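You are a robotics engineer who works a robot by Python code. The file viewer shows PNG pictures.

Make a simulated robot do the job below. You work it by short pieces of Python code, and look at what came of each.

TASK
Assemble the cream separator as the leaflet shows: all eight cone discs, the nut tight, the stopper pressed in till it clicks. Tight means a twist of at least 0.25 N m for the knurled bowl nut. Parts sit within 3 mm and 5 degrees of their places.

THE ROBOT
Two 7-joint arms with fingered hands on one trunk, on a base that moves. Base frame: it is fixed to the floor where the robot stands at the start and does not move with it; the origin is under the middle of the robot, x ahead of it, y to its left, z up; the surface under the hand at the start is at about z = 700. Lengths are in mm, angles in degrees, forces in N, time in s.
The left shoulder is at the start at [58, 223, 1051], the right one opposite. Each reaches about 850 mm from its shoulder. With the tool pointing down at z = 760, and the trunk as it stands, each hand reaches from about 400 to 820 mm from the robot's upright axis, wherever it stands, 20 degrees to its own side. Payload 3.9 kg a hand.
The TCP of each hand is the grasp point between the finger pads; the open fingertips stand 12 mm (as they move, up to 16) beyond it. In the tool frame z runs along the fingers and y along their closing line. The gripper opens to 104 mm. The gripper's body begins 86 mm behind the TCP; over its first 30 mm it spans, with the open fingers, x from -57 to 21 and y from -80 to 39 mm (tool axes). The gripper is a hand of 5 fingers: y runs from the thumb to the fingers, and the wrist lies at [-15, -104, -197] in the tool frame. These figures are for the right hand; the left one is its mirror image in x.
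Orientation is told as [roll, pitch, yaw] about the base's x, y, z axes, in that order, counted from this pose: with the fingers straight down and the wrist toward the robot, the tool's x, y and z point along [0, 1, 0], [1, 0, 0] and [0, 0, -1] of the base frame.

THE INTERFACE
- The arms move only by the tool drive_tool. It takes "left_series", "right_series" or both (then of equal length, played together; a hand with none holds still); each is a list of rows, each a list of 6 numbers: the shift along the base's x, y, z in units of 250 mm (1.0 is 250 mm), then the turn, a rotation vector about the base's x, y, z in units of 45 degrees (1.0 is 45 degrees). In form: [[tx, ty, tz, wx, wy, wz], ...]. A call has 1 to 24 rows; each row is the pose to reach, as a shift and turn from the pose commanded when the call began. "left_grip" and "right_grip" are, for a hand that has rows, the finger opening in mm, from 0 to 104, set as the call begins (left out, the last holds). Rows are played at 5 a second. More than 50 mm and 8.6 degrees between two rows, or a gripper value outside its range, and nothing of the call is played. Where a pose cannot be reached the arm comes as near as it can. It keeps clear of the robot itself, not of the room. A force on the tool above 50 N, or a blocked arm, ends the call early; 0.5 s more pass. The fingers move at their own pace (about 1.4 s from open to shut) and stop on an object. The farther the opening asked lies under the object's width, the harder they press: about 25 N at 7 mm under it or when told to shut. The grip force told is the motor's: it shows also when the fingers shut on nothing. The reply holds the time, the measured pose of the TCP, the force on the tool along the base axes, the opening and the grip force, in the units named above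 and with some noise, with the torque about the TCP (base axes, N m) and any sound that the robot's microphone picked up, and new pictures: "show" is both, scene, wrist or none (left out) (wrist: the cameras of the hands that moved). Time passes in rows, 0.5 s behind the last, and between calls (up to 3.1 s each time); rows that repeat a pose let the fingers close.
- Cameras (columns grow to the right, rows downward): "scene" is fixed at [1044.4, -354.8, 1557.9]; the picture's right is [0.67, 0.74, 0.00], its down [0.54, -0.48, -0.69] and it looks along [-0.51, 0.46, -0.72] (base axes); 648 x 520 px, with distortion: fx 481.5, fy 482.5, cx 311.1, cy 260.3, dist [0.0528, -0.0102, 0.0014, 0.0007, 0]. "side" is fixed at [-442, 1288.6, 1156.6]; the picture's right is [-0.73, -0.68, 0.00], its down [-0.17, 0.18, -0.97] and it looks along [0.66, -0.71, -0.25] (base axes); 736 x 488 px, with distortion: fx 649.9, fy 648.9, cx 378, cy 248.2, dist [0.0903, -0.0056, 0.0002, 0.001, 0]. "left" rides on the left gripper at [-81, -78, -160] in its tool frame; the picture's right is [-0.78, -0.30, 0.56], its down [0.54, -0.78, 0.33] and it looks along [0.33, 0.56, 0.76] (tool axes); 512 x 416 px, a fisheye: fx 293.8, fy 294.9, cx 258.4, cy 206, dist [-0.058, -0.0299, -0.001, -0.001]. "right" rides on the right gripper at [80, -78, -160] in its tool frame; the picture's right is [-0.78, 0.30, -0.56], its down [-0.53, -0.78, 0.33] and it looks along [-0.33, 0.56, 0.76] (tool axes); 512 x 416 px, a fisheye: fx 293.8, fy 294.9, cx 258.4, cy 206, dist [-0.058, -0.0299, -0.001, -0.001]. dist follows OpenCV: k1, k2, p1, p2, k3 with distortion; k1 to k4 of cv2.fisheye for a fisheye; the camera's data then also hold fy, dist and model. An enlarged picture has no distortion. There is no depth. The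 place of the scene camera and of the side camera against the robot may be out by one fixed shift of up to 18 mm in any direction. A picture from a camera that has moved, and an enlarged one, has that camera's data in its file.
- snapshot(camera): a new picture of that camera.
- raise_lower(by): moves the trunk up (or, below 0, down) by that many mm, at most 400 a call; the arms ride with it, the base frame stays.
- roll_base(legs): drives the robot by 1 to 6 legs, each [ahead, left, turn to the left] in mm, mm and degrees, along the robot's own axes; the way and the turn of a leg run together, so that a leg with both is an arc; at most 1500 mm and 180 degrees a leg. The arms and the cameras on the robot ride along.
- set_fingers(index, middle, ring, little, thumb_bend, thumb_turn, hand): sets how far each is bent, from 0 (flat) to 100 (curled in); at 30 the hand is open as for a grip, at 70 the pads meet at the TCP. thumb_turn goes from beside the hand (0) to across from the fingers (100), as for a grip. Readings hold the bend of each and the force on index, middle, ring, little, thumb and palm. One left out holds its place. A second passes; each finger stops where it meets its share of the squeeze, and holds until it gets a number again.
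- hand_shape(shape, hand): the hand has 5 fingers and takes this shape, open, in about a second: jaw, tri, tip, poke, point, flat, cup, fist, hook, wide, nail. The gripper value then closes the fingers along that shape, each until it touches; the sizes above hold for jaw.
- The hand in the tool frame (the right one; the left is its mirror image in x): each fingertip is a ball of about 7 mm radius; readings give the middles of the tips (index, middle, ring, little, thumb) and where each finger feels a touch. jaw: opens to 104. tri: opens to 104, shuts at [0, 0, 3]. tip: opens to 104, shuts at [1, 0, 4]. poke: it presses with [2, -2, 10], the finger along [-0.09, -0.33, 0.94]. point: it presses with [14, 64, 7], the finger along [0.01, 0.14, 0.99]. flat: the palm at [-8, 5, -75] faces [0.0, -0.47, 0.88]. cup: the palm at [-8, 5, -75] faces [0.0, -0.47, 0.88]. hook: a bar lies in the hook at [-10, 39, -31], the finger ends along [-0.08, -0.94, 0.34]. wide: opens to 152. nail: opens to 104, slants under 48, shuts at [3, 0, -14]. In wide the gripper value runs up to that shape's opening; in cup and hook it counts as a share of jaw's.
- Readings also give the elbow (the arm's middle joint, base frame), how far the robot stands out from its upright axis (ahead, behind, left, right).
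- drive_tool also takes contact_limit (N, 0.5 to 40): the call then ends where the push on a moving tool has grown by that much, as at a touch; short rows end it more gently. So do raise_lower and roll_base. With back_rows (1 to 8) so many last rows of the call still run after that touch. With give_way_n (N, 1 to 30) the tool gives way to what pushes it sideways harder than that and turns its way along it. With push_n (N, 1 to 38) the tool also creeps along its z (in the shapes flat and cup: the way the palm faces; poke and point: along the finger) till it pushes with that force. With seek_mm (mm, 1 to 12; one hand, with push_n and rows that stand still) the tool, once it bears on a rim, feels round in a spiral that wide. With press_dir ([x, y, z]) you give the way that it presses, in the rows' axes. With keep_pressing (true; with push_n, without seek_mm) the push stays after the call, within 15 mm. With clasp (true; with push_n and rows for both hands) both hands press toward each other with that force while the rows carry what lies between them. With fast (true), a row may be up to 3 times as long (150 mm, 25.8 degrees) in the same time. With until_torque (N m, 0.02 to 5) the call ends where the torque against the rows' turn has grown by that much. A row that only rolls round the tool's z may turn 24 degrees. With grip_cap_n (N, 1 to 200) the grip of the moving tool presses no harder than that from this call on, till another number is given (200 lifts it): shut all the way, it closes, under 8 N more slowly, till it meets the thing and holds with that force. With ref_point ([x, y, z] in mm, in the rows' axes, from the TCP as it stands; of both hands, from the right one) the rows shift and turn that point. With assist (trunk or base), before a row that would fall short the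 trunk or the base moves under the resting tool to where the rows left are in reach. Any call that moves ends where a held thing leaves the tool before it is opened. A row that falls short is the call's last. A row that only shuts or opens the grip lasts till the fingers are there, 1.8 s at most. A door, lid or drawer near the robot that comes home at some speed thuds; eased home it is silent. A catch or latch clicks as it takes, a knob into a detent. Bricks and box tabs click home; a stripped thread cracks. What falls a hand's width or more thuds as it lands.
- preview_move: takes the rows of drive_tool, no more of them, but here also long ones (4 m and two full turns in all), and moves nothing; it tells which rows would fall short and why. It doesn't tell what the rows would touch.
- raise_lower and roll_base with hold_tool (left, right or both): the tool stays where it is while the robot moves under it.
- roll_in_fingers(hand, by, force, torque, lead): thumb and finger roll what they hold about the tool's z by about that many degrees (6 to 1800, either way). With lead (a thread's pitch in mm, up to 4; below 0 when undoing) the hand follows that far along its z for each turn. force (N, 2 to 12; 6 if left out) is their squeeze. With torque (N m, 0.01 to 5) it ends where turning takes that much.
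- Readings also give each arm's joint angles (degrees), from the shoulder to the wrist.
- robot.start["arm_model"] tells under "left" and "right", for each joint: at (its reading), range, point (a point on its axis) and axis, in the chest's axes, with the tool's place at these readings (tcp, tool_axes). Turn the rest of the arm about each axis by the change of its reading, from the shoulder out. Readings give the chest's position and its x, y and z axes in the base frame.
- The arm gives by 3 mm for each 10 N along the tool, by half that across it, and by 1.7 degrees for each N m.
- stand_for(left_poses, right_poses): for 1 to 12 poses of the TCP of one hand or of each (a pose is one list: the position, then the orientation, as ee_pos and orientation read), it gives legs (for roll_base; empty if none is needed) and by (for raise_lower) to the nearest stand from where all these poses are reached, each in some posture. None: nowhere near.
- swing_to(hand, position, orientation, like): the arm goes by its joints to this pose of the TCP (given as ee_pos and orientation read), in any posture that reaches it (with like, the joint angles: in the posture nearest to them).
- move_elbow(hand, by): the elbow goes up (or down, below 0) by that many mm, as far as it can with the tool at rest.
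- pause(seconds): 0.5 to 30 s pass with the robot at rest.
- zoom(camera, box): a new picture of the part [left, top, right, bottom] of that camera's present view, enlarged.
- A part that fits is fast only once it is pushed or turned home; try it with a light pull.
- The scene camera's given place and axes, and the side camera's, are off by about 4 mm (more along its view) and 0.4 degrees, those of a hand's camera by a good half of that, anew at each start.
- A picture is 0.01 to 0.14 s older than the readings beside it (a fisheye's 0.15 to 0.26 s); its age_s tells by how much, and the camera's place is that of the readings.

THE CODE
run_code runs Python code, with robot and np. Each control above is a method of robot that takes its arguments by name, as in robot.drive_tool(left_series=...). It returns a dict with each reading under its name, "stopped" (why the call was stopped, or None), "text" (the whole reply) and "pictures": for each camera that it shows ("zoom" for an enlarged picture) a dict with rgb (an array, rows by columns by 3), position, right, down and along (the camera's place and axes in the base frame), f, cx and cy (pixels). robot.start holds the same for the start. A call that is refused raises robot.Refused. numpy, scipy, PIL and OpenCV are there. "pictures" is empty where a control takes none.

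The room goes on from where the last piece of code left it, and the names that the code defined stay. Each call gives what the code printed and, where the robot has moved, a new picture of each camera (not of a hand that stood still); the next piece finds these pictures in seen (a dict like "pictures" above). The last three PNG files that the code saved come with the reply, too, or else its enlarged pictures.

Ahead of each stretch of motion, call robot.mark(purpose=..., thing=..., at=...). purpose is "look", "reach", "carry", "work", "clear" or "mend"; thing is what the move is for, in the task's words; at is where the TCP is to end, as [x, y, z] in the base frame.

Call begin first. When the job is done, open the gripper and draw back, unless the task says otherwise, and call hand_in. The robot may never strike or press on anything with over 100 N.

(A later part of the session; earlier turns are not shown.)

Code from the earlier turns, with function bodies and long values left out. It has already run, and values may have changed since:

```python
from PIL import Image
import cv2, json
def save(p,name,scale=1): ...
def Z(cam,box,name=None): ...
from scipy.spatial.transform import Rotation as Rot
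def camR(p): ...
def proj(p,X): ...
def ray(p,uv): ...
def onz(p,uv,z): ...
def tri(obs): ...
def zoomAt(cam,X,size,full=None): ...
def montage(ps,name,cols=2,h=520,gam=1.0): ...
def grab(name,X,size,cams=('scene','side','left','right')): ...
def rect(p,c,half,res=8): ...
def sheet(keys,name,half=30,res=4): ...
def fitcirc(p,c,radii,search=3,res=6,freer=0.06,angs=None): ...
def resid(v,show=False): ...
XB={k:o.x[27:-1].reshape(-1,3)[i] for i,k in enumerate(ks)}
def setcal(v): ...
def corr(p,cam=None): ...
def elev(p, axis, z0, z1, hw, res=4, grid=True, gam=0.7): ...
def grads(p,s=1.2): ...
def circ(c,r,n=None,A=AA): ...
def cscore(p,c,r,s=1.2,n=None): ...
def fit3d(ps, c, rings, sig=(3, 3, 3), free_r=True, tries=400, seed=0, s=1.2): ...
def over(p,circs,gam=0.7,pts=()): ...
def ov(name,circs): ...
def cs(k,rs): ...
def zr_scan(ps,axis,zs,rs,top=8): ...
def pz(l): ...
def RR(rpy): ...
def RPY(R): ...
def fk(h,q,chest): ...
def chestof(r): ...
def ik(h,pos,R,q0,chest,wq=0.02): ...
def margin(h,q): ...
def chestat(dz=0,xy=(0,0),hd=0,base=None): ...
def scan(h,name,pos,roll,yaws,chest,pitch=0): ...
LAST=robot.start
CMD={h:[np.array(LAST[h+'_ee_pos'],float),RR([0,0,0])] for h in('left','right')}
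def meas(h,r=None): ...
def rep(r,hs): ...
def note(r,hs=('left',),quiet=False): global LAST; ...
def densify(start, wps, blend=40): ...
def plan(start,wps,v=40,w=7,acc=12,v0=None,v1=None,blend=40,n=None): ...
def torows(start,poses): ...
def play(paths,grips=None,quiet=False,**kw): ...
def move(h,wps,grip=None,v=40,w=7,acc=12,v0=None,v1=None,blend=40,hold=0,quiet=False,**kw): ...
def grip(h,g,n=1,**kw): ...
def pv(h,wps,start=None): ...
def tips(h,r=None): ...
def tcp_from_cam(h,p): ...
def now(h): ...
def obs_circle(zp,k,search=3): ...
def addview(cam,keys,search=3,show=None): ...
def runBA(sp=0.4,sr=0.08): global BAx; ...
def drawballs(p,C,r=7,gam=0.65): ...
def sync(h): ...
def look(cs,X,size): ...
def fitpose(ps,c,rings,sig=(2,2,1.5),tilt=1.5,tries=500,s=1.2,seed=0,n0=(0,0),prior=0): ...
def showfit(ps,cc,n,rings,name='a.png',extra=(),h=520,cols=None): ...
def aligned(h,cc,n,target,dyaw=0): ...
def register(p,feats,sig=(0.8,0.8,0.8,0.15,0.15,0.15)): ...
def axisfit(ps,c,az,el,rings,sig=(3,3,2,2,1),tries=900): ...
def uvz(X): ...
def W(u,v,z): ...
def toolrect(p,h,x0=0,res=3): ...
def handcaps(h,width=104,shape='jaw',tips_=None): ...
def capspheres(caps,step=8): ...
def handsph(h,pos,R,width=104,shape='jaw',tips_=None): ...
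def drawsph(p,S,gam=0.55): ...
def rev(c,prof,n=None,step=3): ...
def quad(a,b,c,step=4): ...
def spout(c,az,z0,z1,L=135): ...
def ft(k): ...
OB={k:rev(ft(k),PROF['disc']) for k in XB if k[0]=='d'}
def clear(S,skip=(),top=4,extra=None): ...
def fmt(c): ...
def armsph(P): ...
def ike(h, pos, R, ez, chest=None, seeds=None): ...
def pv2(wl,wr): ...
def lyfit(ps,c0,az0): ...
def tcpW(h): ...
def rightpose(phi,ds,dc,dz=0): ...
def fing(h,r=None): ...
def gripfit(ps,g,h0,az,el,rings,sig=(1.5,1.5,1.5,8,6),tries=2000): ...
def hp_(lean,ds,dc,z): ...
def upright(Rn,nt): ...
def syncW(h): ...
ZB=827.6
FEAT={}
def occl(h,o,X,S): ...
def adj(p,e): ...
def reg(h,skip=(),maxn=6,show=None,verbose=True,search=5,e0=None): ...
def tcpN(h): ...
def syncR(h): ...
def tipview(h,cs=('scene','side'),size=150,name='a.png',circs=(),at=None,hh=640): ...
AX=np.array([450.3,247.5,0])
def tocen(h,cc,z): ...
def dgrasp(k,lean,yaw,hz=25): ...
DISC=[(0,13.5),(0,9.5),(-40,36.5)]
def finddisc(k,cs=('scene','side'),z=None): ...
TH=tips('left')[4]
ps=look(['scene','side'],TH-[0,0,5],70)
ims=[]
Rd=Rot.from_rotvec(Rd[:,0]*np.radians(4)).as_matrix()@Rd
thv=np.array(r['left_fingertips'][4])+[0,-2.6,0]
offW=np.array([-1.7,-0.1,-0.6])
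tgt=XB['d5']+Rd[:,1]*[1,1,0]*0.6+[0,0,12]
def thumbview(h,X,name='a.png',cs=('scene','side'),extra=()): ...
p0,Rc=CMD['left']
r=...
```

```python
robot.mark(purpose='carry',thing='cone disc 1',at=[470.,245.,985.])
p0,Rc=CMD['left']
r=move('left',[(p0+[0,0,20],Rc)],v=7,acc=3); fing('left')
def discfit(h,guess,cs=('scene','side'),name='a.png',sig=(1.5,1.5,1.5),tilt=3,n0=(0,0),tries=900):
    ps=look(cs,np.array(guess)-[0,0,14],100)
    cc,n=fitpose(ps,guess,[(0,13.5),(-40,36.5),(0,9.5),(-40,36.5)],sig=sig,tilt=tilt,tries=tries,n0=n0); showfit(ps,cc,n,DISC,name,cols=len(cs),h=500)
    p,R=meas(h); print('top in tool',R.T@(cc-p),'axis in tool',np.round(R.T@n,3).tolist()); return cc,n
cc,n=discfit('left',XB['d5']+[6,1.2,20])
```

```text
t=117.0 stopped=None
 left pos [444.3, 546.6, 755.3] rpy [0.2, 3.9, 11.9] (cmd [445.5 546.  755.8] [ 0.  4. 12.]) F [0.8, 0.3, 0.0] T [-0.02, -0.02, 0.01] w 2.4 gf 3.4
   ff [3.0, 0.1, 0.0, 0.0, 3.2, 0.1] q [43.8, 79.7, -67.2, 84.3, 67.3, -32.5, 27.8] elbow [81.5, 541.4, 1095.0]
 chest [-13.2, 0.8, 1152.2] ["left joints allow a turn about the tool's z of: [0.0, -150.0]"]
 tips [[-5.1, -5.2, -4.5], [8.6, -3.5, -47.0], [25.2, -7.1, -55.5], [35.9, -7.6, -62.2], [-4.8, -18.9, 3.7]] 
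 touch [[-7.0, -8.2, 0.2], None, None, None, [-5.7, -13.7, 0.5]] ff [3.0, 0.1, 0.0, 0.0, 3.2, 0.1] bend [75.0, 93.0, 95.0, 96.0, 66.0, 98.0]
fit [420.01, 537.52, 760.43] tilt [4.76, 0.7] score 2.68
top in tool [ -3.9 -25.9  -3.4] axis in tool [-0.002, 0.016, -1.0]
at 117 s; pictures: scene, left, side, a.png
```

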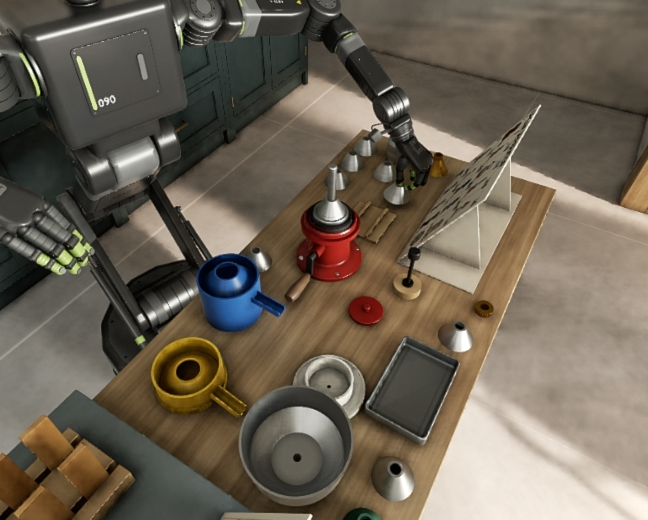

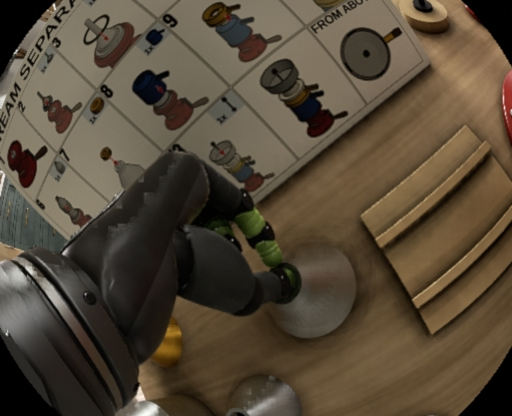

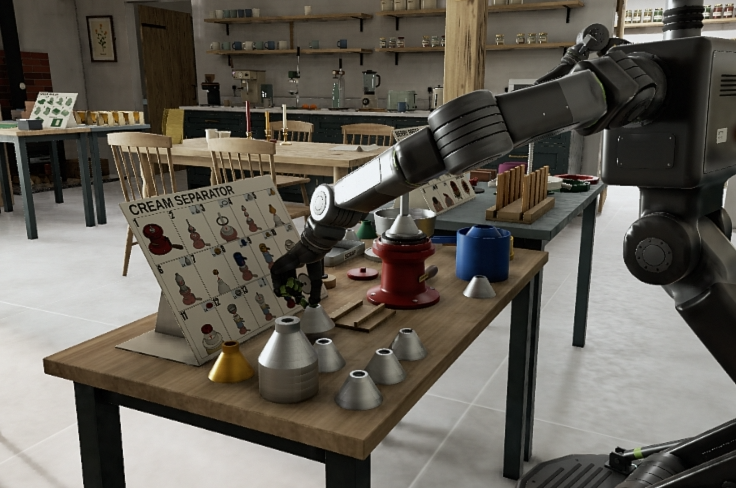

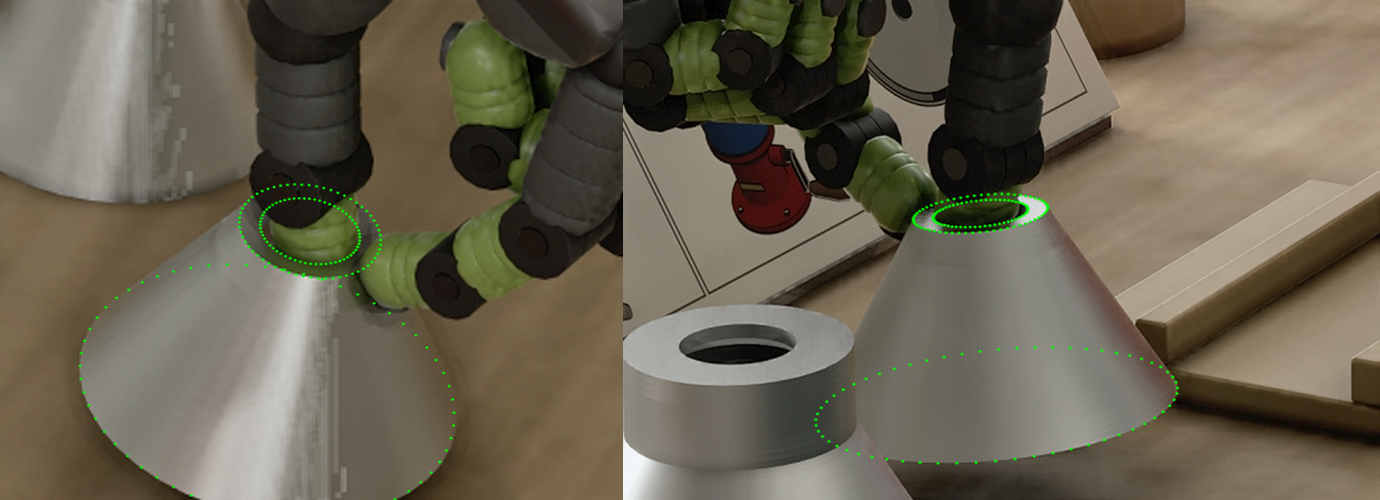

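```python
DT=np.array([-3.9,-25.9,-3.4])
def overpost(z,R,dt=None): return np.array([AX[0],AX[1],z])-R@(DT if dt is None else dt)
Rp=RR([0,-0.8,-20]); p0,Rc=CMD['left']
WP=[(p0+[0,0,40],Rc,20),(np.array([p0[0],p0[1]-20,1030]),Rc,110),(overpost(1032,Rp),Rp,18),(overpost(1000,Rp),Rp)]
pv('left',WP)
r=move('left',WP,v=38,acc=8); fing('left')
cc,n=discfit('left',meas('left')[0]+Rp@DT); print(cc-AX)
```

```text
every row is in reach
left fingertips at the last pose, as now bent (base frame): [[470.0, 240.0, 1001.0], [475.0, 253.0, 1043.0], [476.0, 269.0, 1052.0], [479.0, 280.0, 1058.0], [456.0, 245.0, 992.0]]
t=121.7 stopped=None
 left pos [475.3, 241.8, 995.6] rpy [-0.1, -0.9, -19.9] (cmd [476.  242.3 997. ] [  0.   -0.8 -20. ]) F [-0.2, 0.7, 0.0] T [0.0, 0.0, 0.02] w 2.1 gf 2.6
   ff [2.9, 0.0, 0.1, 0.0, 3.0, 0.1] q [66.8, 61.0, -49.5, 117.4, 67.3, -77.7, 29.9] elbow [186.0, 502.9, 1084.0]
 chest [-12.8, -0.5, 1152.7] ["left joints allow a turn about the tool's z of: [190.0, -160.0]"]
 tips [[-5.1, -5.2, -4.5], [8.6, -3.5, -47.0], [25.2, -7.1, -55.5], [35.9, -7.6, -62.2], [-5.8, -18.5, 3.7]] 
 touch [[-7.3, -7.3, 0.6], None, None, None, [-5.1, -14.2, 1.3]] ff [2.9, 0.0, 0.1, 0.0, 3.0, 0.1] bend [75.0, 93.0, 95.0, 96.0, 64.0, 98.0]
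fit [449.65, 246.57, 997.92] tilt [-0.21, -0.1] score 1.90
top in tool [ -4.3 -25.7  -2.7] axis in tool [-0.005, 0.013, -1.0]
[ -0.7  -0.9 997.9]
at 122 s; pictures: scene, left, side, a.png
```

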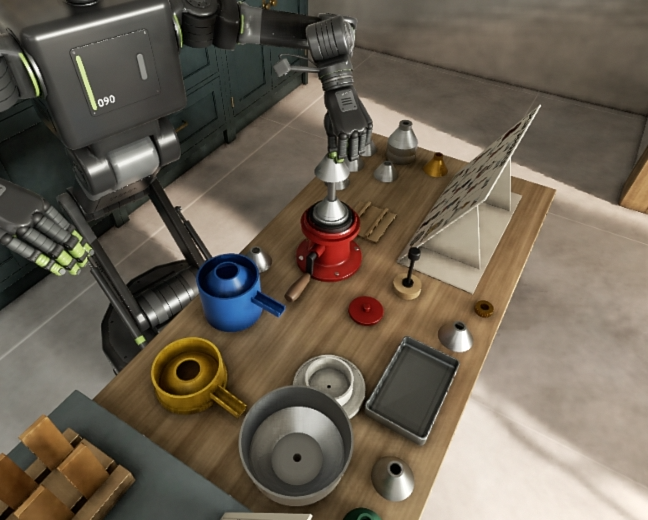

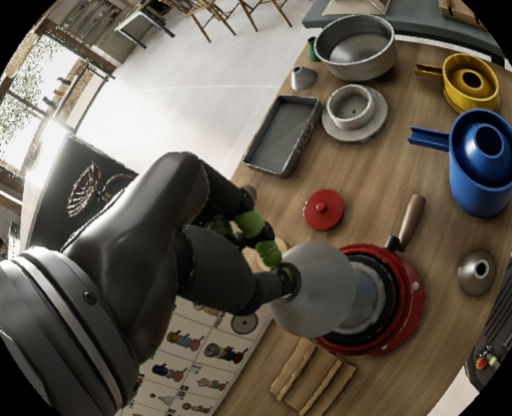

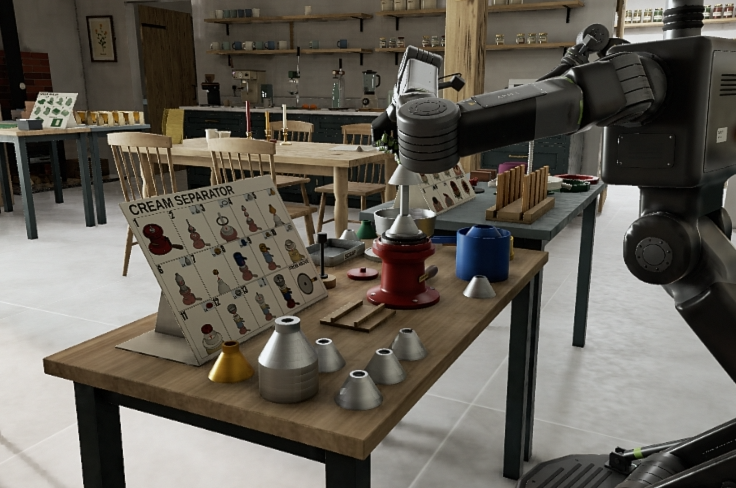

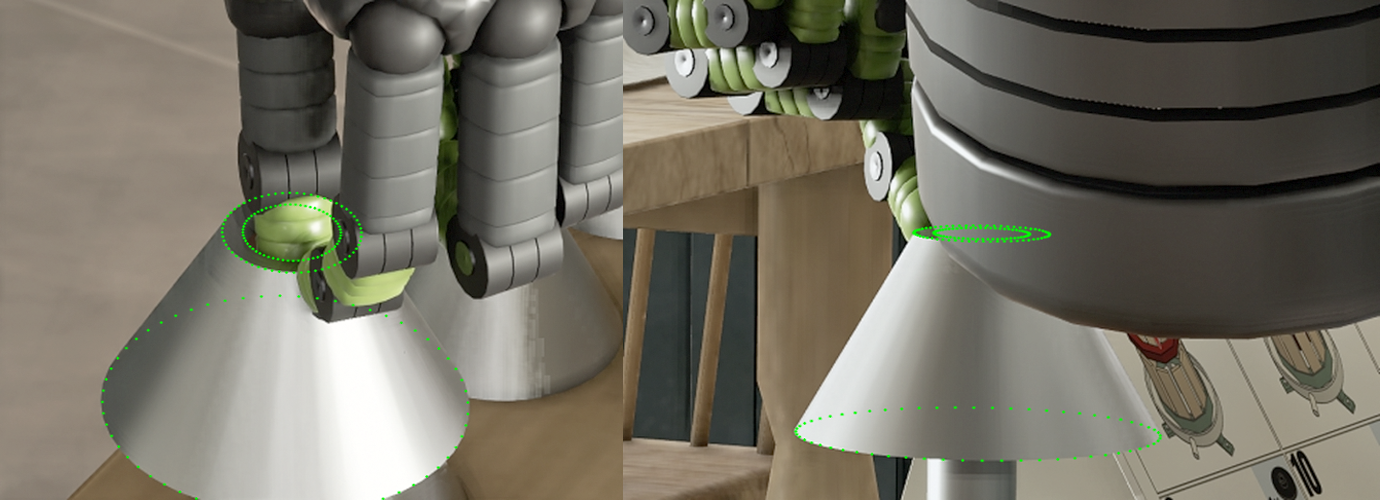

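```python
r=move('left',[(tocen('left',cc,990.3),None)],v=4,acc=3,v0=3,v1=2,contact_limit=2,quiet=True); print(r['stopped'],r['left_force'])
robot.mark(purpose='clear',thing='cone disc 1',at=[float(x) for x in meas('left')[0]])
r=note(robot.set_fingers(hand='left',thumb_bend=59)); fing('left')
def stackview(z,name='a.png',cs=('scene','side')):
    ps=look(cs,[AX[0],AX[1],915],170)
    cc,n=fitpose(ps,[AX[0],AX[1],z],[(0,13.5),(-40,36.5)],sig=(0.7,0.7,1.5),tilt=0.7,tries=300); showfit(ps,cc,n,[(0,13.5),(-40,36.5)],name,cols=len(cs),extra=[([AX[0],AX[1],ZB+145],7)],h=500); return cc
stackview(892.6)
```

```text
None [0.1, -0.4, 0.2]
t=123.6 stopped=None
 left pos [476.2, 243.3, 988.8] rpy [-0.1, -0.9, -19.9] (cmd [476.7 243.2 989.3] [  0.   -0.8 -20. ]) F [0.1, -0.5, 0.6] T [-0.02, 0.0, 0.0] w 6.4 gf 0.1
   ff [0.0, 0.1, 0.0, 0.1, 0.0, 0.0] q [65.9, 61.2, -49.8, 117.3, 66.7, -76.7, 29.8] elbow [185.5, 503.3, 1083.2]
 chest [-12.9, -0.5, 1152.7] []
 tips [[-5.0, -6.6, -5.7], [8.6, -3.5, -47.0], [25.2, -7.1, -55.5], [35.9, -7.6, -62.2], [-5.2, -25.8, 3.8]] 
 touch None ff [0.0, 0.1, 0.0, 0.1, 0.0, 0.0] bend [76.0, 93.0, 95.0, 96.0, 60.0, 98.0]
fit [450.18, 246.78, 893.81] tilt [0.09, 0.16] score 3.68
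at 124 s; pictures: scene, left, side, a.png
```

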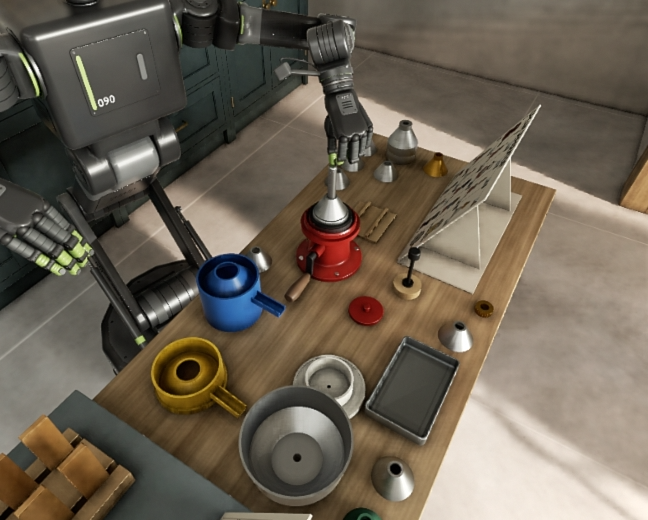

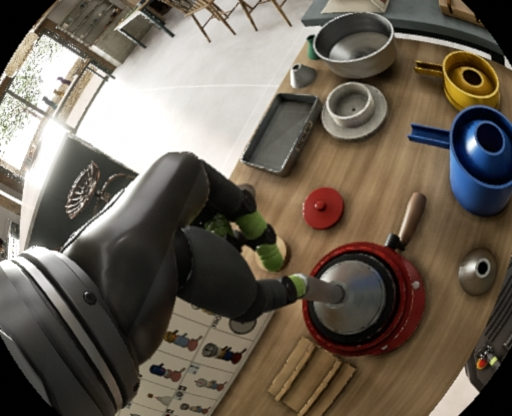

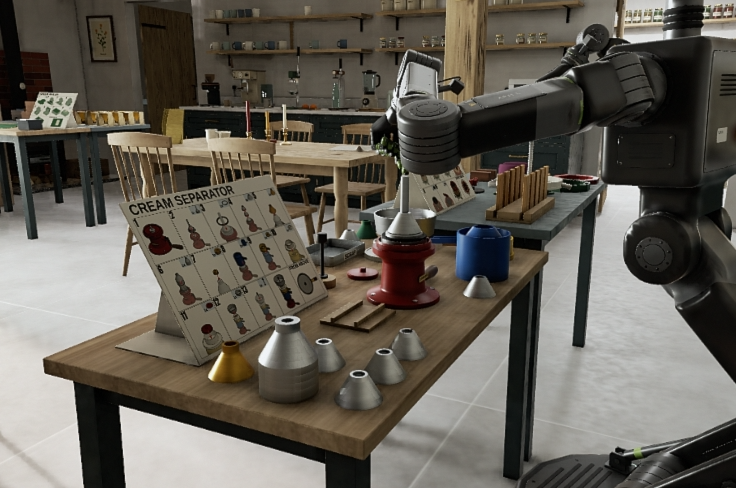

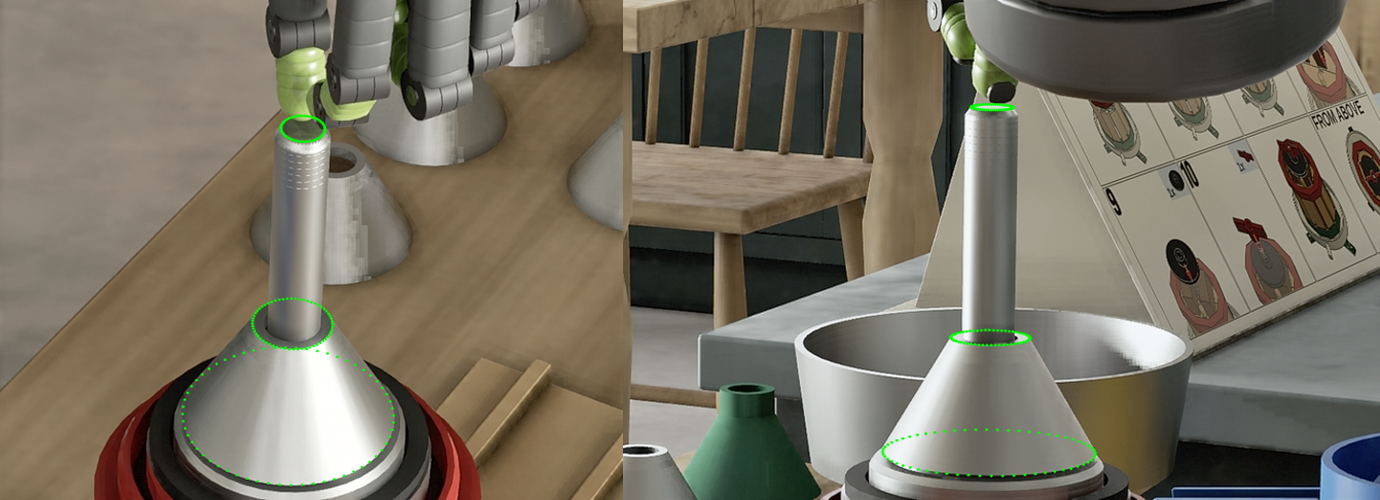

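```python
OB.pop('d5',None); FEAT.pop('d5',None)
CH=chestof(LAST); TP=np.array(LAST['left_fingertips'])
THV={'left':np.array([-5.2,-27.9,3.8])}
def dpose(h,k,yaw,up=0,pit=2):
    R=RR([0,pit,yaw]); c=XB[k]+R[:,1]*[1,1,0]*1.0+[0,0,-6.3+up]; return c-R@THV[h],R
gone=[]
for k in['d3','d2','d1','d4','d6']:
    for y in((-15,0,15,30,45) if k!='d6' else (-90,-70,-50,-30)):
        p,R=dpose('left',k,y)
        S=handsph('left',p,R,10,'tip',TP); q,e1,e2,P=ik('left',p,R,LAST['left_joint angles'],CH)
        print(k,y,fmt(clear(S,gone+[k],2)),'| arm',fmt(clear(armsph(P),gone,1)),q,'%.0f'%e1,P[3])
    gone.append(k)
```

```text
d3 -15 table:26 d2:66 | arm d2:162 [ 41.4  99.4 -91.5 109.8  56.9  -3.2  21. ] 0 [   4.3  546.4 1178.9]
d3 0 table:26 d2:66 | arm d3:164 [  71.   101.3 -117.6  113.4   22.5  -14.8   63. ] 0 [ -21.1  544.7 1161.7]
d3 15 table:26 d2:65 | arm d3:164 [  59.7  100.  -108.9  116.6    7.5  -25.9   92. ] 0 [  -9.9  545.8 1168.3]
d3 30 table:26 d2:53 | arm d3:164 [ 48.8  98.4 -99.4 119.3   7.3 -37.9 106.9] 0 [   3.1  546.9 1170.1]
d3 45 table:26 d2:44 | arm d3:164 [ 42.7  96.5 -93.1 121.1  12.1 -49.4 117. ] 0 [  13.8  547.7 1165.3]
d2 -15 table:26 d4:46 | arm hood:150 [ 14.4 102.3 -75.3  93.8  28.9  18.6  51.9] 0 [  20.7  544.  1203.5]
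d2 0 table:26 d4:44 | arm hood:163 [ 29.9 103.  -88.4  98.1  53.3   8.3  37.4] 0 [   1.9  543.6 1201.1]
d2 15 table:26 d4:38 | arm d2:164 [  79.5  107.9 -124.6  102.1   46.1  -10.2   45.4] 0 [ -59.7  536.7 1161.7]
d2 30 table:26 d4:37 | arm d2:164 [  89.5  110.5 -130.8  105.6   30.2  -22.8   69.6] 0 [ -75.7  532.  1146. ]
d2 45 table:26 d1:39 | arm d2:164 [  72.1  105.7 -119.8  108.4   17.8  -31.7  101.3] 0 [ -45.3  539.9 1169.2]
d1 -15 hood:9 table:26 | arm hood:145 [ 19.3  98.6 -83.6  73.3  20.2  35.6  60.2] 0 [  19.7  546.8 1181.2]
d1 0 hood:13 table:26 | arm hood:153 [ 20.3 100.5 -85.8  78.6  33.4  25.6  60.1] 0 [  15.3  545.6 1191.3]
d1 15 hood:8 table:26 | arm hood:159 [ 26.2 102.  -90.6  83.7  50.6  15.1  54.5] 0 [   6.5  544.4 1197.2]
d1 30 hood:4 table:26 | arm hood:162 [  68.4  106.  -119.4   88.3   65.4   -3.4   40.9] 0 [ -45.1  539.6 1174.4]
d1 45 hood:7 table:26 | arm hood:163 [  88.1  110.6 -129.6   92.1   43.   -19.5   67.3] 0 [ -75.8  532.  1148.7]
d4 -15 table:26 hood:50 | arm hood:92 [ 30.2  88.6 -69.5  73.7 149.4 -27.  -72.9] 0 [  44.1  547.1 1131.8]
d4 0 table:26 hood:46 | arm hood:100 [ 40.4  90.6 -81.4  79.2 136.3 -15.8 -47.2] 0 [  38.   547.8 1141.3]
d4 15 table:26 hood:36 | arm hood:110 [ 38.9  91.7 -80.5  84.   86.2 -11.1  15. ] 0 [  34.   548.1 1146.6]
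d4 30 hood:23 table:26 | arm hood:121 [ 40.6  92.1 -81.9  87.8  47.9 -18.6  65.2] 0 [  32.7  548.1 1147.9]
d4 45 hood:12 table:26 | arm hood:131 [ 40.1  91.6 -80.5  90.6  39.1 -30.   86.1] 0 [  34.8  548.  1145.9]
d6 -90 blue:12 table:26 | arm base:61 [ 45.2  42.4 -69.8 108.   73.4 -56.9 -36.3] 0 [201.2 427.9 967.9]
d6 -70 blue:16 table:26 | arm base:80 [ 45.   45.2 -72.7 112.8  57.5 -50.6  -8. ] 0 [193.1 439.8 974.2]
d6 -50 blue:17 table:26 | arm housing:100 [ 40.6  45.4 -70.3 117.   38.6 -54.3  19.8] 0 [178.8 440.6 962.7]
d6 -30 blue:26 table:26 | arm housing:117 [ 35.9  43.4 -67.6 120.1  23.1 -64.1  43. ] 0 [167.6 432.5 945.5]
at 124 s; pictures: none, as the robot has not moved
```

```python
def pvok(h,wps):
    p=plan(CMD[h],wps); idx=np.unique(np.linspace(0,len(p)-1,min(24,len(p))).round().astype(int))
    t=robot.preview_move(**{h+'_series':torows(CMD[h],[p[i] for i in idx])})['text']
    ok=t.startswith('every row'); 
    if not ok: print(t)
    return ok
def pathclear(h,wps,skip=(),tips_=None,w=10,shape='tip',first=0):
    best=(999,None)
    for i,(p,R) in enumerate(plan(CMD[h],wps,v=15)):
        if i<first: continue
        c=clear(handsph(h,p,R,w,shape,tips_),skip,1)[0]
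        if c[1]<best[0]: best=(round(c[1],1),c[0],i)
    return best
def resid_(h): return meas(h)[0]-CMD[h][0]
def checkdisc(k,cs=('scene',)):
    ps=look(cs,XB[k]-[0,0,15],110); f=fit3d(ps,XB[k],DISC,sig=(1.5,1.5,0),free_r=False,tries=100); return f[0],f[2]
def disc_reach(h,k,yaw,nm,via=None,cs=('scene',)):
    c,s=checkdisc(k,cs); print('disc seen',c-XB[k],s)
    assert np.linalg.norm(c-XB[k])<1.5 and s>2.0
    p0,Rc=CMD[h]; pg,R=dpose(h,k,yaw); hv=pg+[0,0,19]
    WP=(via or [(p0+[0,0,14]+(hv-p0)*[0.08,0.08,0],Rc,8)])+[(hv+[0,0,110]+(p0-hv)*[0.1,0.1,0],R,70),(hv+[0,0,25],R,15),(hv,R)]
    pc=pathclear(h,WP,[k],np.array(LAST[h+'_fingertips']),first=4); print('clear',pc)
    assert pvok(h,WP+[(pg,R)]) and pc[0]>5
    robot.mark(purpose='reach',thing=nm,at=[float(x) for x in pg])
    r=move(h,WP,v=42,acc=9,quiet=True); assert not r['stopped'],r['stopped']
    c,s=checkdisc(k,('side',) if 'side' in cs or k in('d1','d2','d3','d4') else (h,)); print('at hover: disc seen',c-XB[k],s,'resid',resid_(h),'q',r[h+'_joint angles'])
    return pg,R,c,s
def disc_pick(h,k,pg,R,off=(0,0,0)):
    d=-resid_(h)+np.array(off,float)
    r=move(h,[(pg+d+[0,0,13],R,2),(pg+d,R)],v=5,acc=3,v0=4,v1=2,contact_limit=3,quiet=True)
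    print('in hole',meas(h)[0]-pg,r['stopped'],r[h+'_force']); assert not r['stopped']
    r=note(robot.set_fingers(hand=h,thumb_bend=68),quiet=True); fing(h)
    assert min(r[h+'_finger forces'][0],r[h+'_finger forces'][4])>1.5
def disc_carry(h,k,nm,yawp,dt=None,pit=-0.8):
    Rp=RR([0,pit,yawp]); p0,Rc=CMD[h]; top=overpost(1032,Rp,dt); dd=(top-p0)*[1,1,0]; L=np.linalg.norm(dd)
    WP=[(p0+[0,0,55],Rc,20),(np.r_[(p0+dd*max(0,1-170/L)*0.8)[:2],1030],Rot.from_rotvec(Rot.from_matrix(Rp@Rc.T).as_rotvec()*0.6).as_matrix()@Rc,100),(top,Rp,18),(overpost(999,Rp,dt),Rp)]
    assert pvok(h,WP)
    robot.mark(purpose='carry',thing=nm,at=[float(x) for x in overpost(990.3,Rp,dt)])
    OB.pop(k,None); FEAT.pop(k,None)
    r=move(h,WP,v=38,acc=8,quiet=True); print(r['stopped'],r[h+'_finger forces'],r[h+'_joint angles']); assert not r['stopped']
    return discfit(h,meas(h)[0]+Rp@(DT if dt is None else dt),tilt=2)
def disc_drop(h,cc,n,nm,z):
    hole=cc-n*5
    assert np.linalg.norm((hole-AX)[:2])<5 and n[2]>np.cos(np.radians(6))
    tp=CMD[h][0]+np.array([AX[0]-hole[0],AX[1]-hole[1],990.3-cc[2]])
    r=move(h,[(tp,None)],v=4,acc=3,v0=3,v1=2,contact_limit=2,quiet=True); print(r['stopped'],r[h+'_force'])
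    robot.mark(purpose='clear',thing=nm,at=[float(x) for x in meas(h)[0]])
    r=note(robot.set_fingers(hand=h,thumb_bend=59),quiet=True); print(r[h+'_finger forces'],r[h+'_fingertips'][4],[l for l in r['text'].split('\n') if 'sound' in l or 'thud' in l])
    return stackview(z,'b.png')
pg,R,c,s=disc_reach('left','d4',10,'cone disc 2',cs=('scene','side'))
thumbview('left',XB['d4'],'c.png')
```

```text
disc seen [ 0.1 -0.1  0. ] 4.17
clear (42.8, 'base', 4)
at hover: disc seen [ 0.1 -0.2  0. ] 4.8 resid [-0.1  2.5 -0.4] q [40.5, 94.7, -79.7, 85.8, 103.6, -13.0, -6.4]
thumb centre by reading [316.5 610.3 752.4] minus hole [ 0.4  2.7 12.1]
at 128 s; pictures: scene, left, side, c.png
```

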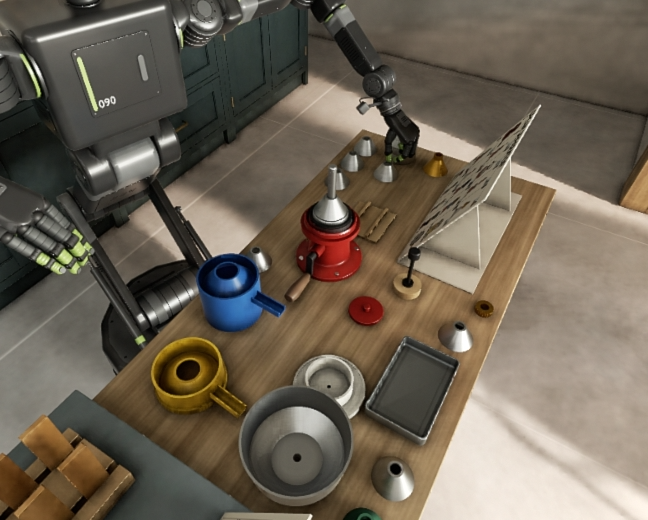

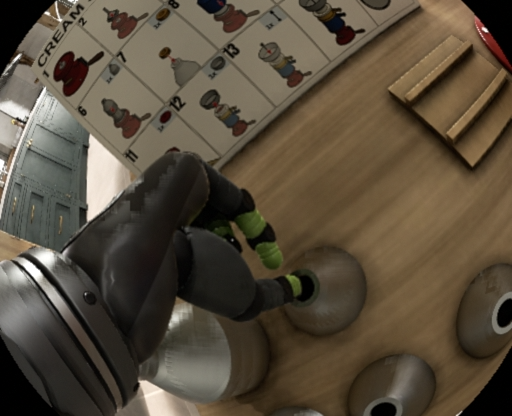

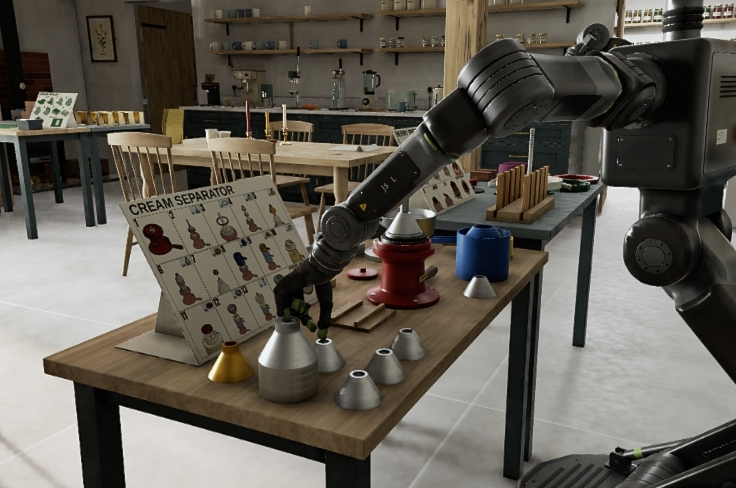

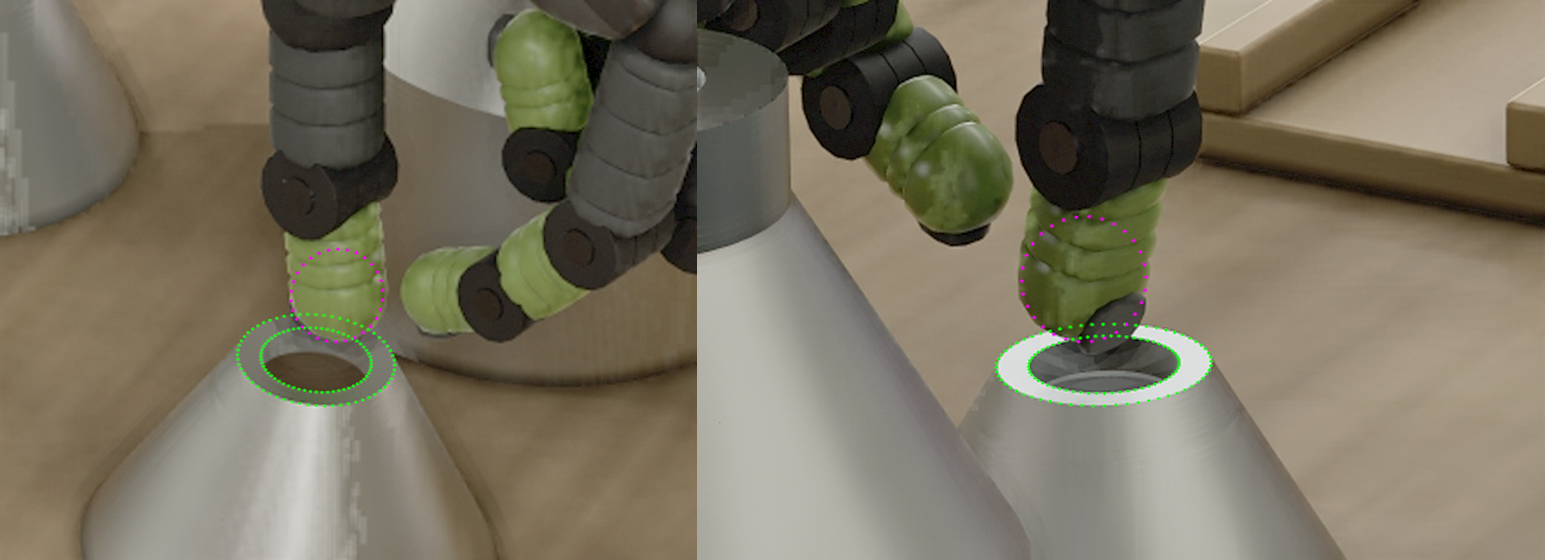

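```python
disc_pick('left','d4',pg,R)
cc,n=disc_carry('left','d4','cone disc 2',-20)
disc_drop('left',cc,n,'cone disc 2',899.8)
```

```text
in hole [-0.4 -2.   0.3] None [0.8, -0.2, -0.5]
 tips [[-4.4, -4.3, -4.5], [8.6, -3.5, -47.0], [25.2, -7.1, -55.5], [35.9, -7.6, -62.2], [-4.7, -18.8, 5.1]] 
 touch [[-6.7, -6.7, 3.4], None, None, None, [-6.3, -13.6, 2.5]] ff [5.2, 0.1, 0.0, 0.0, 5.1, 0.0] bend [75.0, 93.0, 95.0, 96.0, 69.0, 99.0]
None [3.9, 0.1, 0.1, 0.0, 4.2, 0.0] [62.5, 59.2, -44.0, 117.3, 65.8, -80.2, 28.2]
fit [451.55, 248.59, 996.38] tilt [1.31, -0.62] score 2.05
top in tool [ -4.2 -25.4  -2.9] axis in tool [0.001, 0.041, -0.999]
None [0.3, -0.8, -0.5]
[0.0, 0.0, 0.0, 0.0, 0.0, 0.1] [-5.7, -25.3, 3.4] []
fit [450.5, 247.5, 899.82] tilt [0.09, -0.06] score 3.02
at 137 s; pictures: scene, left, side, a.png, b.png
```

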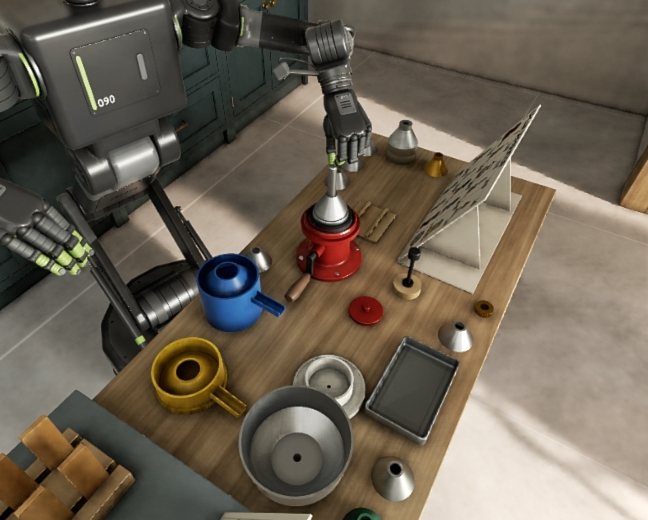

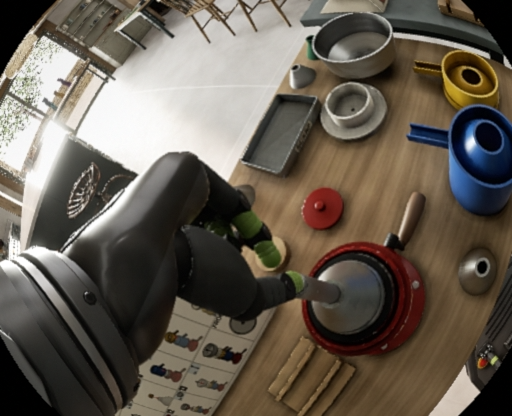

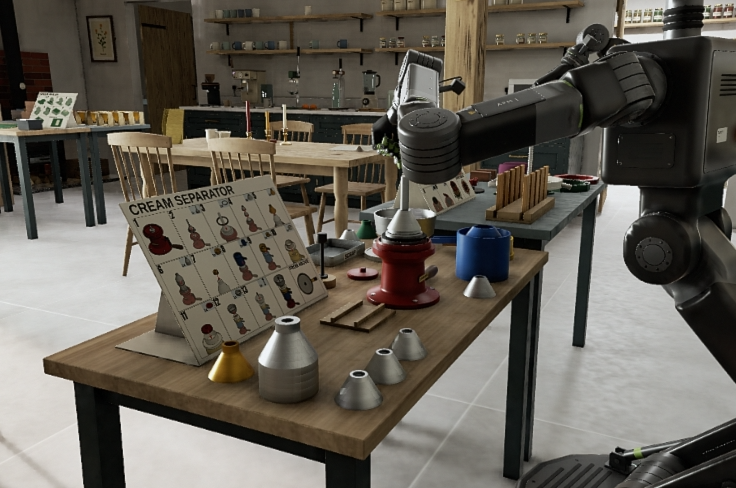

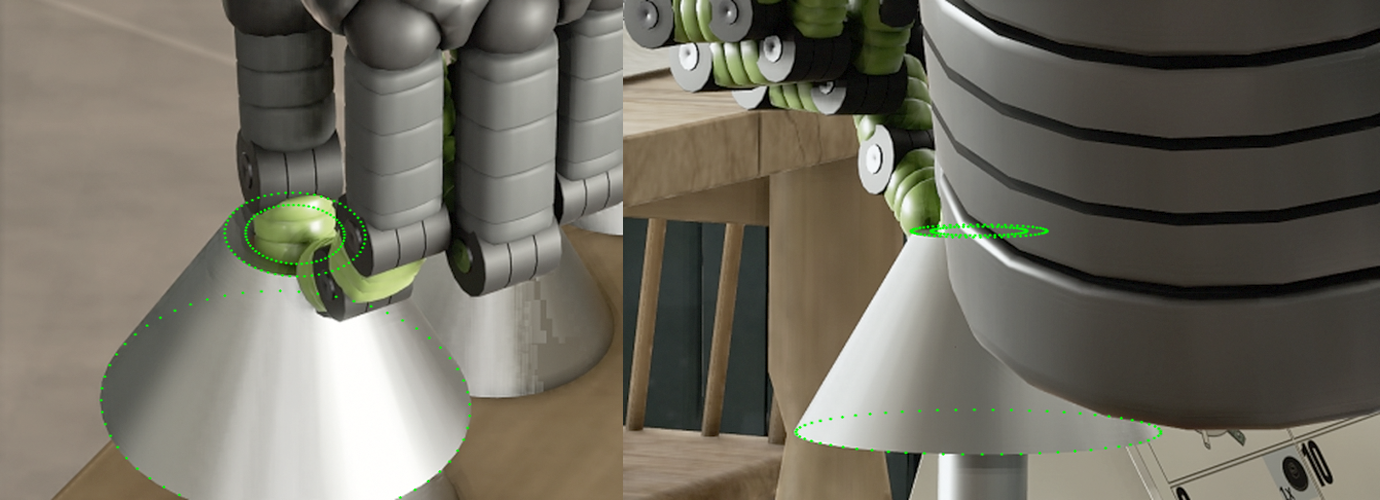

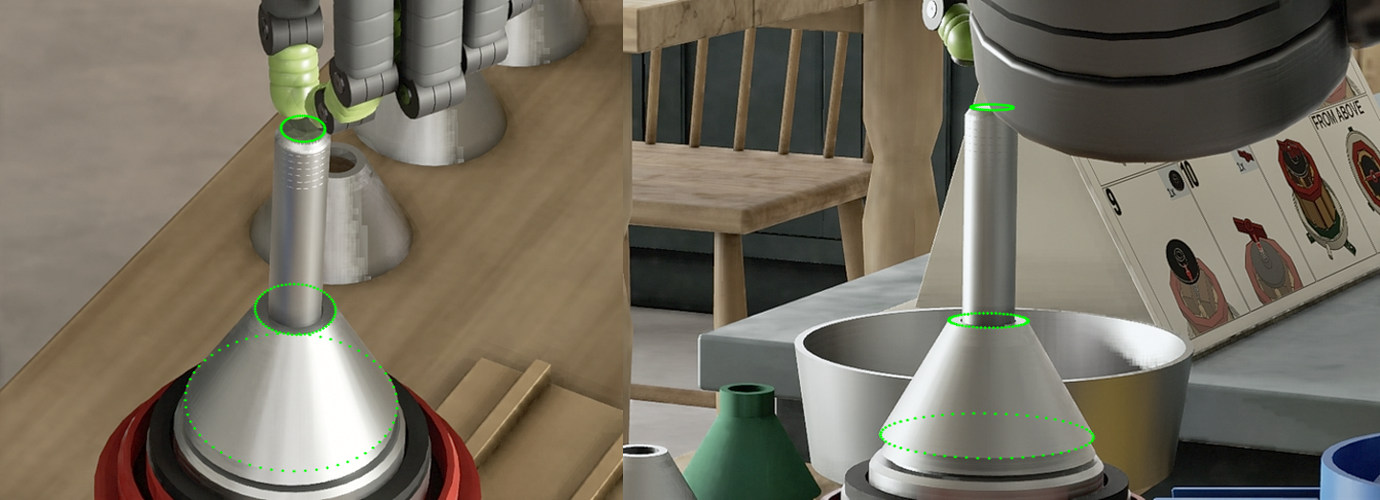

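```python
def resid_(h):
    a=meas(h)[0]-CMD[h][0]; b=tcpN(h)[0]-CMD[h][0]; print('  resid read',a,'cam',b); return 0.35*(a+b)
for k,yaw,nm,z in(('d3',10,'cone disc 3',905.8),('d2',15,'cone disc 4',911.8)):
    pg,R,c,s=disc_reach('left',k,yaw,nm,cs=('scene','side'))
    assert np.linalg.norm(c-XB[k])<1.5 and s>2
    disc_pick('left',k,pg,R)
    cc,n=disc_carry('left',k,nm,-20)
    top=disc_drop('left',cc,n,nm,z)
    assert abs(top[2]-z)<1.2
```

```text
disc seen [ 0.  -0.1  0. ] 3.18
clear (28.5, 'base', 4)
  resid read [-0.7  0.3 -1.9] cam [-2.4  0.3  0.1]
at hover: disc seen [ 0.  -0.1  0. ] 3.68 resid [-1.1  0.2 -0.6] q [54.2, 103.3, -101.2, 119.0, 12.8, -22.4, 82.9]
  resid read [-0.7  0.3 -1.9] cam [-2.4  0.3  0.1]
in hole [ 0.6  0.5 -1.3] None [0.1, -0.1, 0.2]
 tips [[-4.1, -2.6, -4.3], [8.6, -3.5, -47.0], [25.2, -7.1, -55.5], [35.9, -7.6, -62.2], [-5.2, -17.9, 3.7]] 
 touch [[-6.9, -4.9, 3.2], None, None, None, [-4.9, -13.2, 1.4]] ff [3.9, 0.0, 0.0, 0.0, 3.7, 0.0] bend [75.0, 93.0, 95.0, 96.0, 69.0, 99.0]
None [3.4, 0.0, 0.0, 0.1, 3.7, 0.1] [-29.8, 131.8, 24.3, 117.6, 87.4, -28.9, 42.9]
fit [452.49, 247.63, 998.37] tilt [3.14, -0.75] score 2.44
top in tool [ -3.2 -22.7  -3.6] axis in tool [0.006, 0.073, -0.997]
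None [0.4, -0.4, 0.4]
[0.0, 0.0, 0.0, 0.1, 0.0, 0.1] [-4.1, -25.6, 4.7] []
fit [451.13, 247.53, 905.81] tilt [0.11, -0.11] score 2.80
disc seen [ 0.  -0.1  0. ] 3.13
clear (34.0, 'base', 4)
  resid read [-1.1  0.1 -1. ] cam [-1.1 -0.2 -0.5]
at hover: disc seen [-0.  -0.1  0. ] 4.78 resid [-0.8 -0.  -0.5] q [60.5, 108.5, -108.5, 105.4, 32.6, -8.1, 63.4]
  resid read [-1.1  0.1 -1. ] cam [-1.1 -0.2 -0.5]
in hole [-0.6  1.6 -0.5] None [0.8, -0.7, -0.3]
 tips [[-3.7, 0.0, -2.9], [8.6, -3.5, -47.0], [25.2, -7.1, -55.5], [35.9, -7.6, -62.2], [-4.8, -16.3, 5.0]] 
 touch [[-4.0, -5.0, -0.3], None, None, None, [-6.6, -9.8, 2.4]] ff [0.9, 0.0, 0.0, 0.1, 1.0, 0.0] bend [74.0, 93.0, 95.0, 96.0, 69.0, 99.0]
Traceback (most recent call last):
  File "code76", line 7, in <module>
    disc_pick('left',k,pg,R)
    ~~~~~~~~~^^^^^^^^^^^^^^^
  File "code74", line 34, in disc_pick
    assert min(r[h+'_finger forces'][0],r[h+'_finger forces'][4])>1.5
           ^^^^^^^^^^^^^^^^^^^^^^^^^^^^^^^^^^^^^^^^^^^^^^^^^^^^^^^^^^
AssertionError
at 158 s; pictures: scene, left, side, a.png, b.png
```

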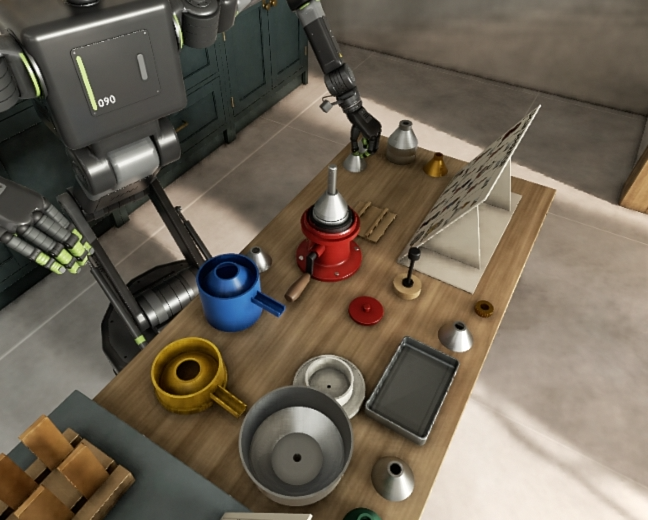

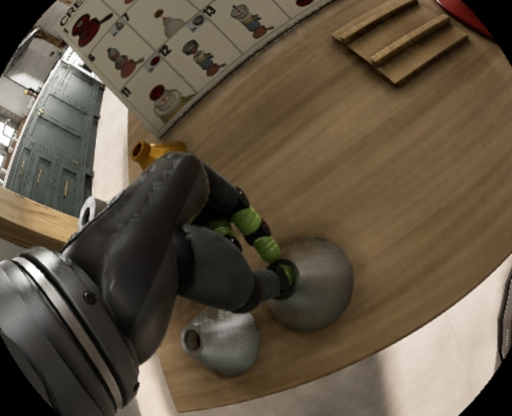

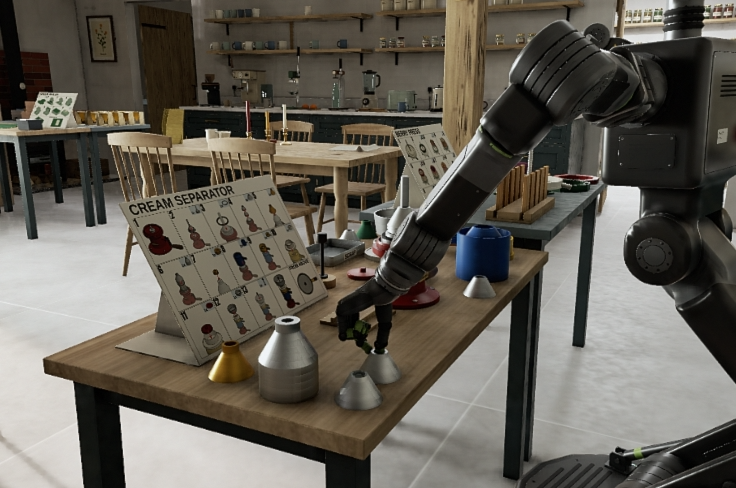

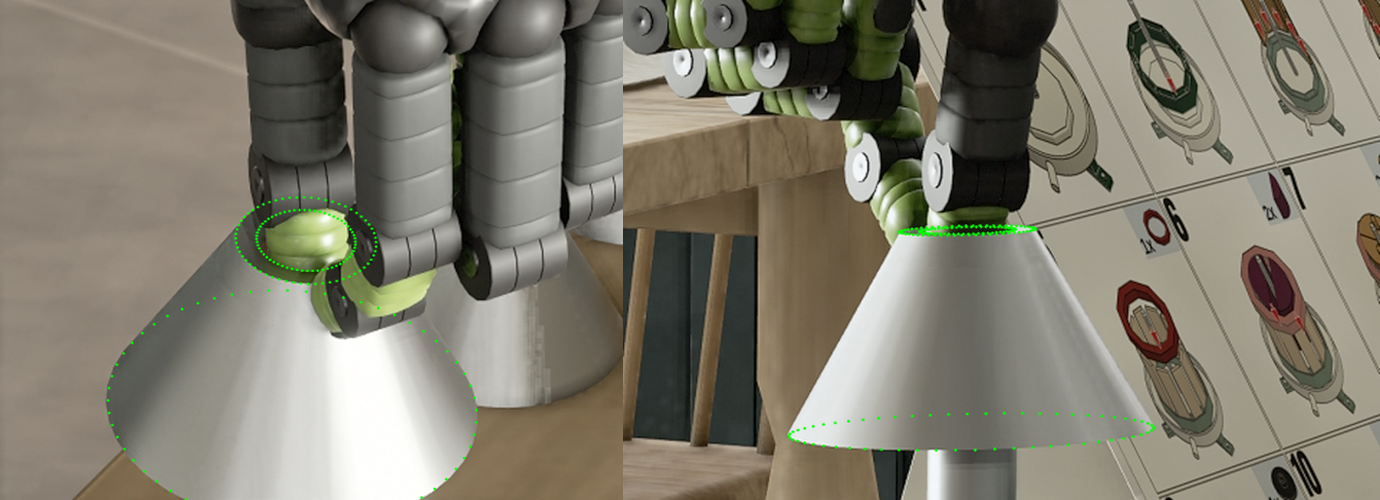

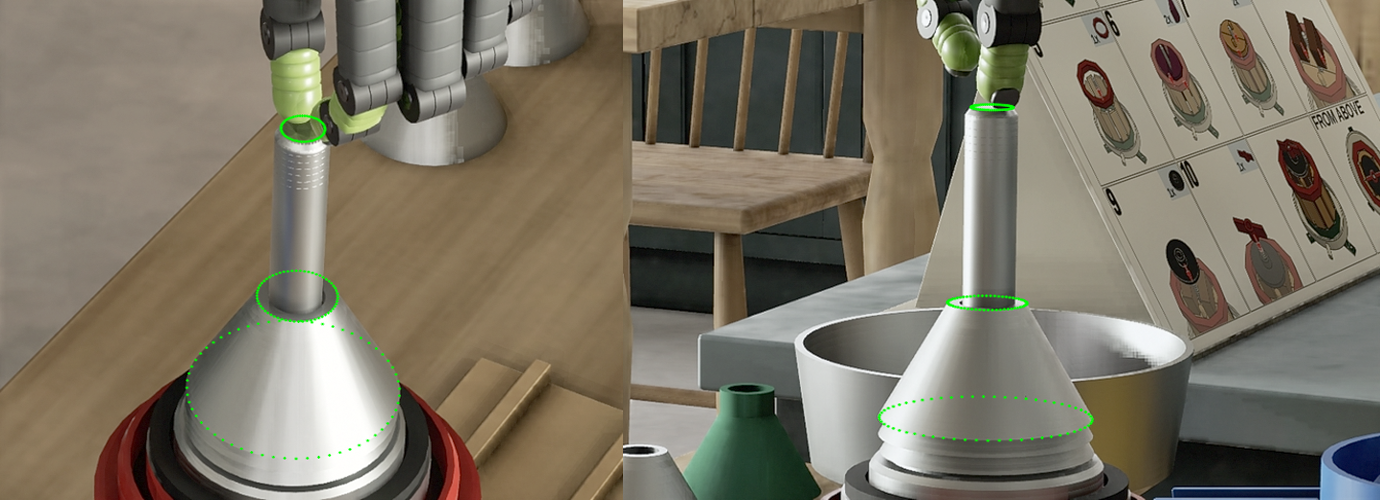

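```python
import inspect
robot.mark(purpose='reach',thing='cone disc 4',at=[float(x) for x in meas('left')[0]])
r=note(robot.set_fingers(hand='left',index=76,thumb_bend=69),quiet=True); fing('left'); print(r['left_force'])
```

```text
tips [[-3.5, 1.6, -2.2], [8.6, -3.5, -47.0], [25.2, -7.1, -55.5], [35.9, -7.6, -62.2], [-6.2, -12.9, 4.5]] 
 touch [[-5.3, -1.9, 2.7], None, None, None, [-6.2, -8.7, 2.1]] ff [5.6, 0.1, 0.0, 0.0, 5.2, 0.0] bend [74.0, 93.0, 95.0, 96.0, 70.0, 99.0]
[-0.8, -0.6, 1.8]
at 159 s; pictures: scene, side
```

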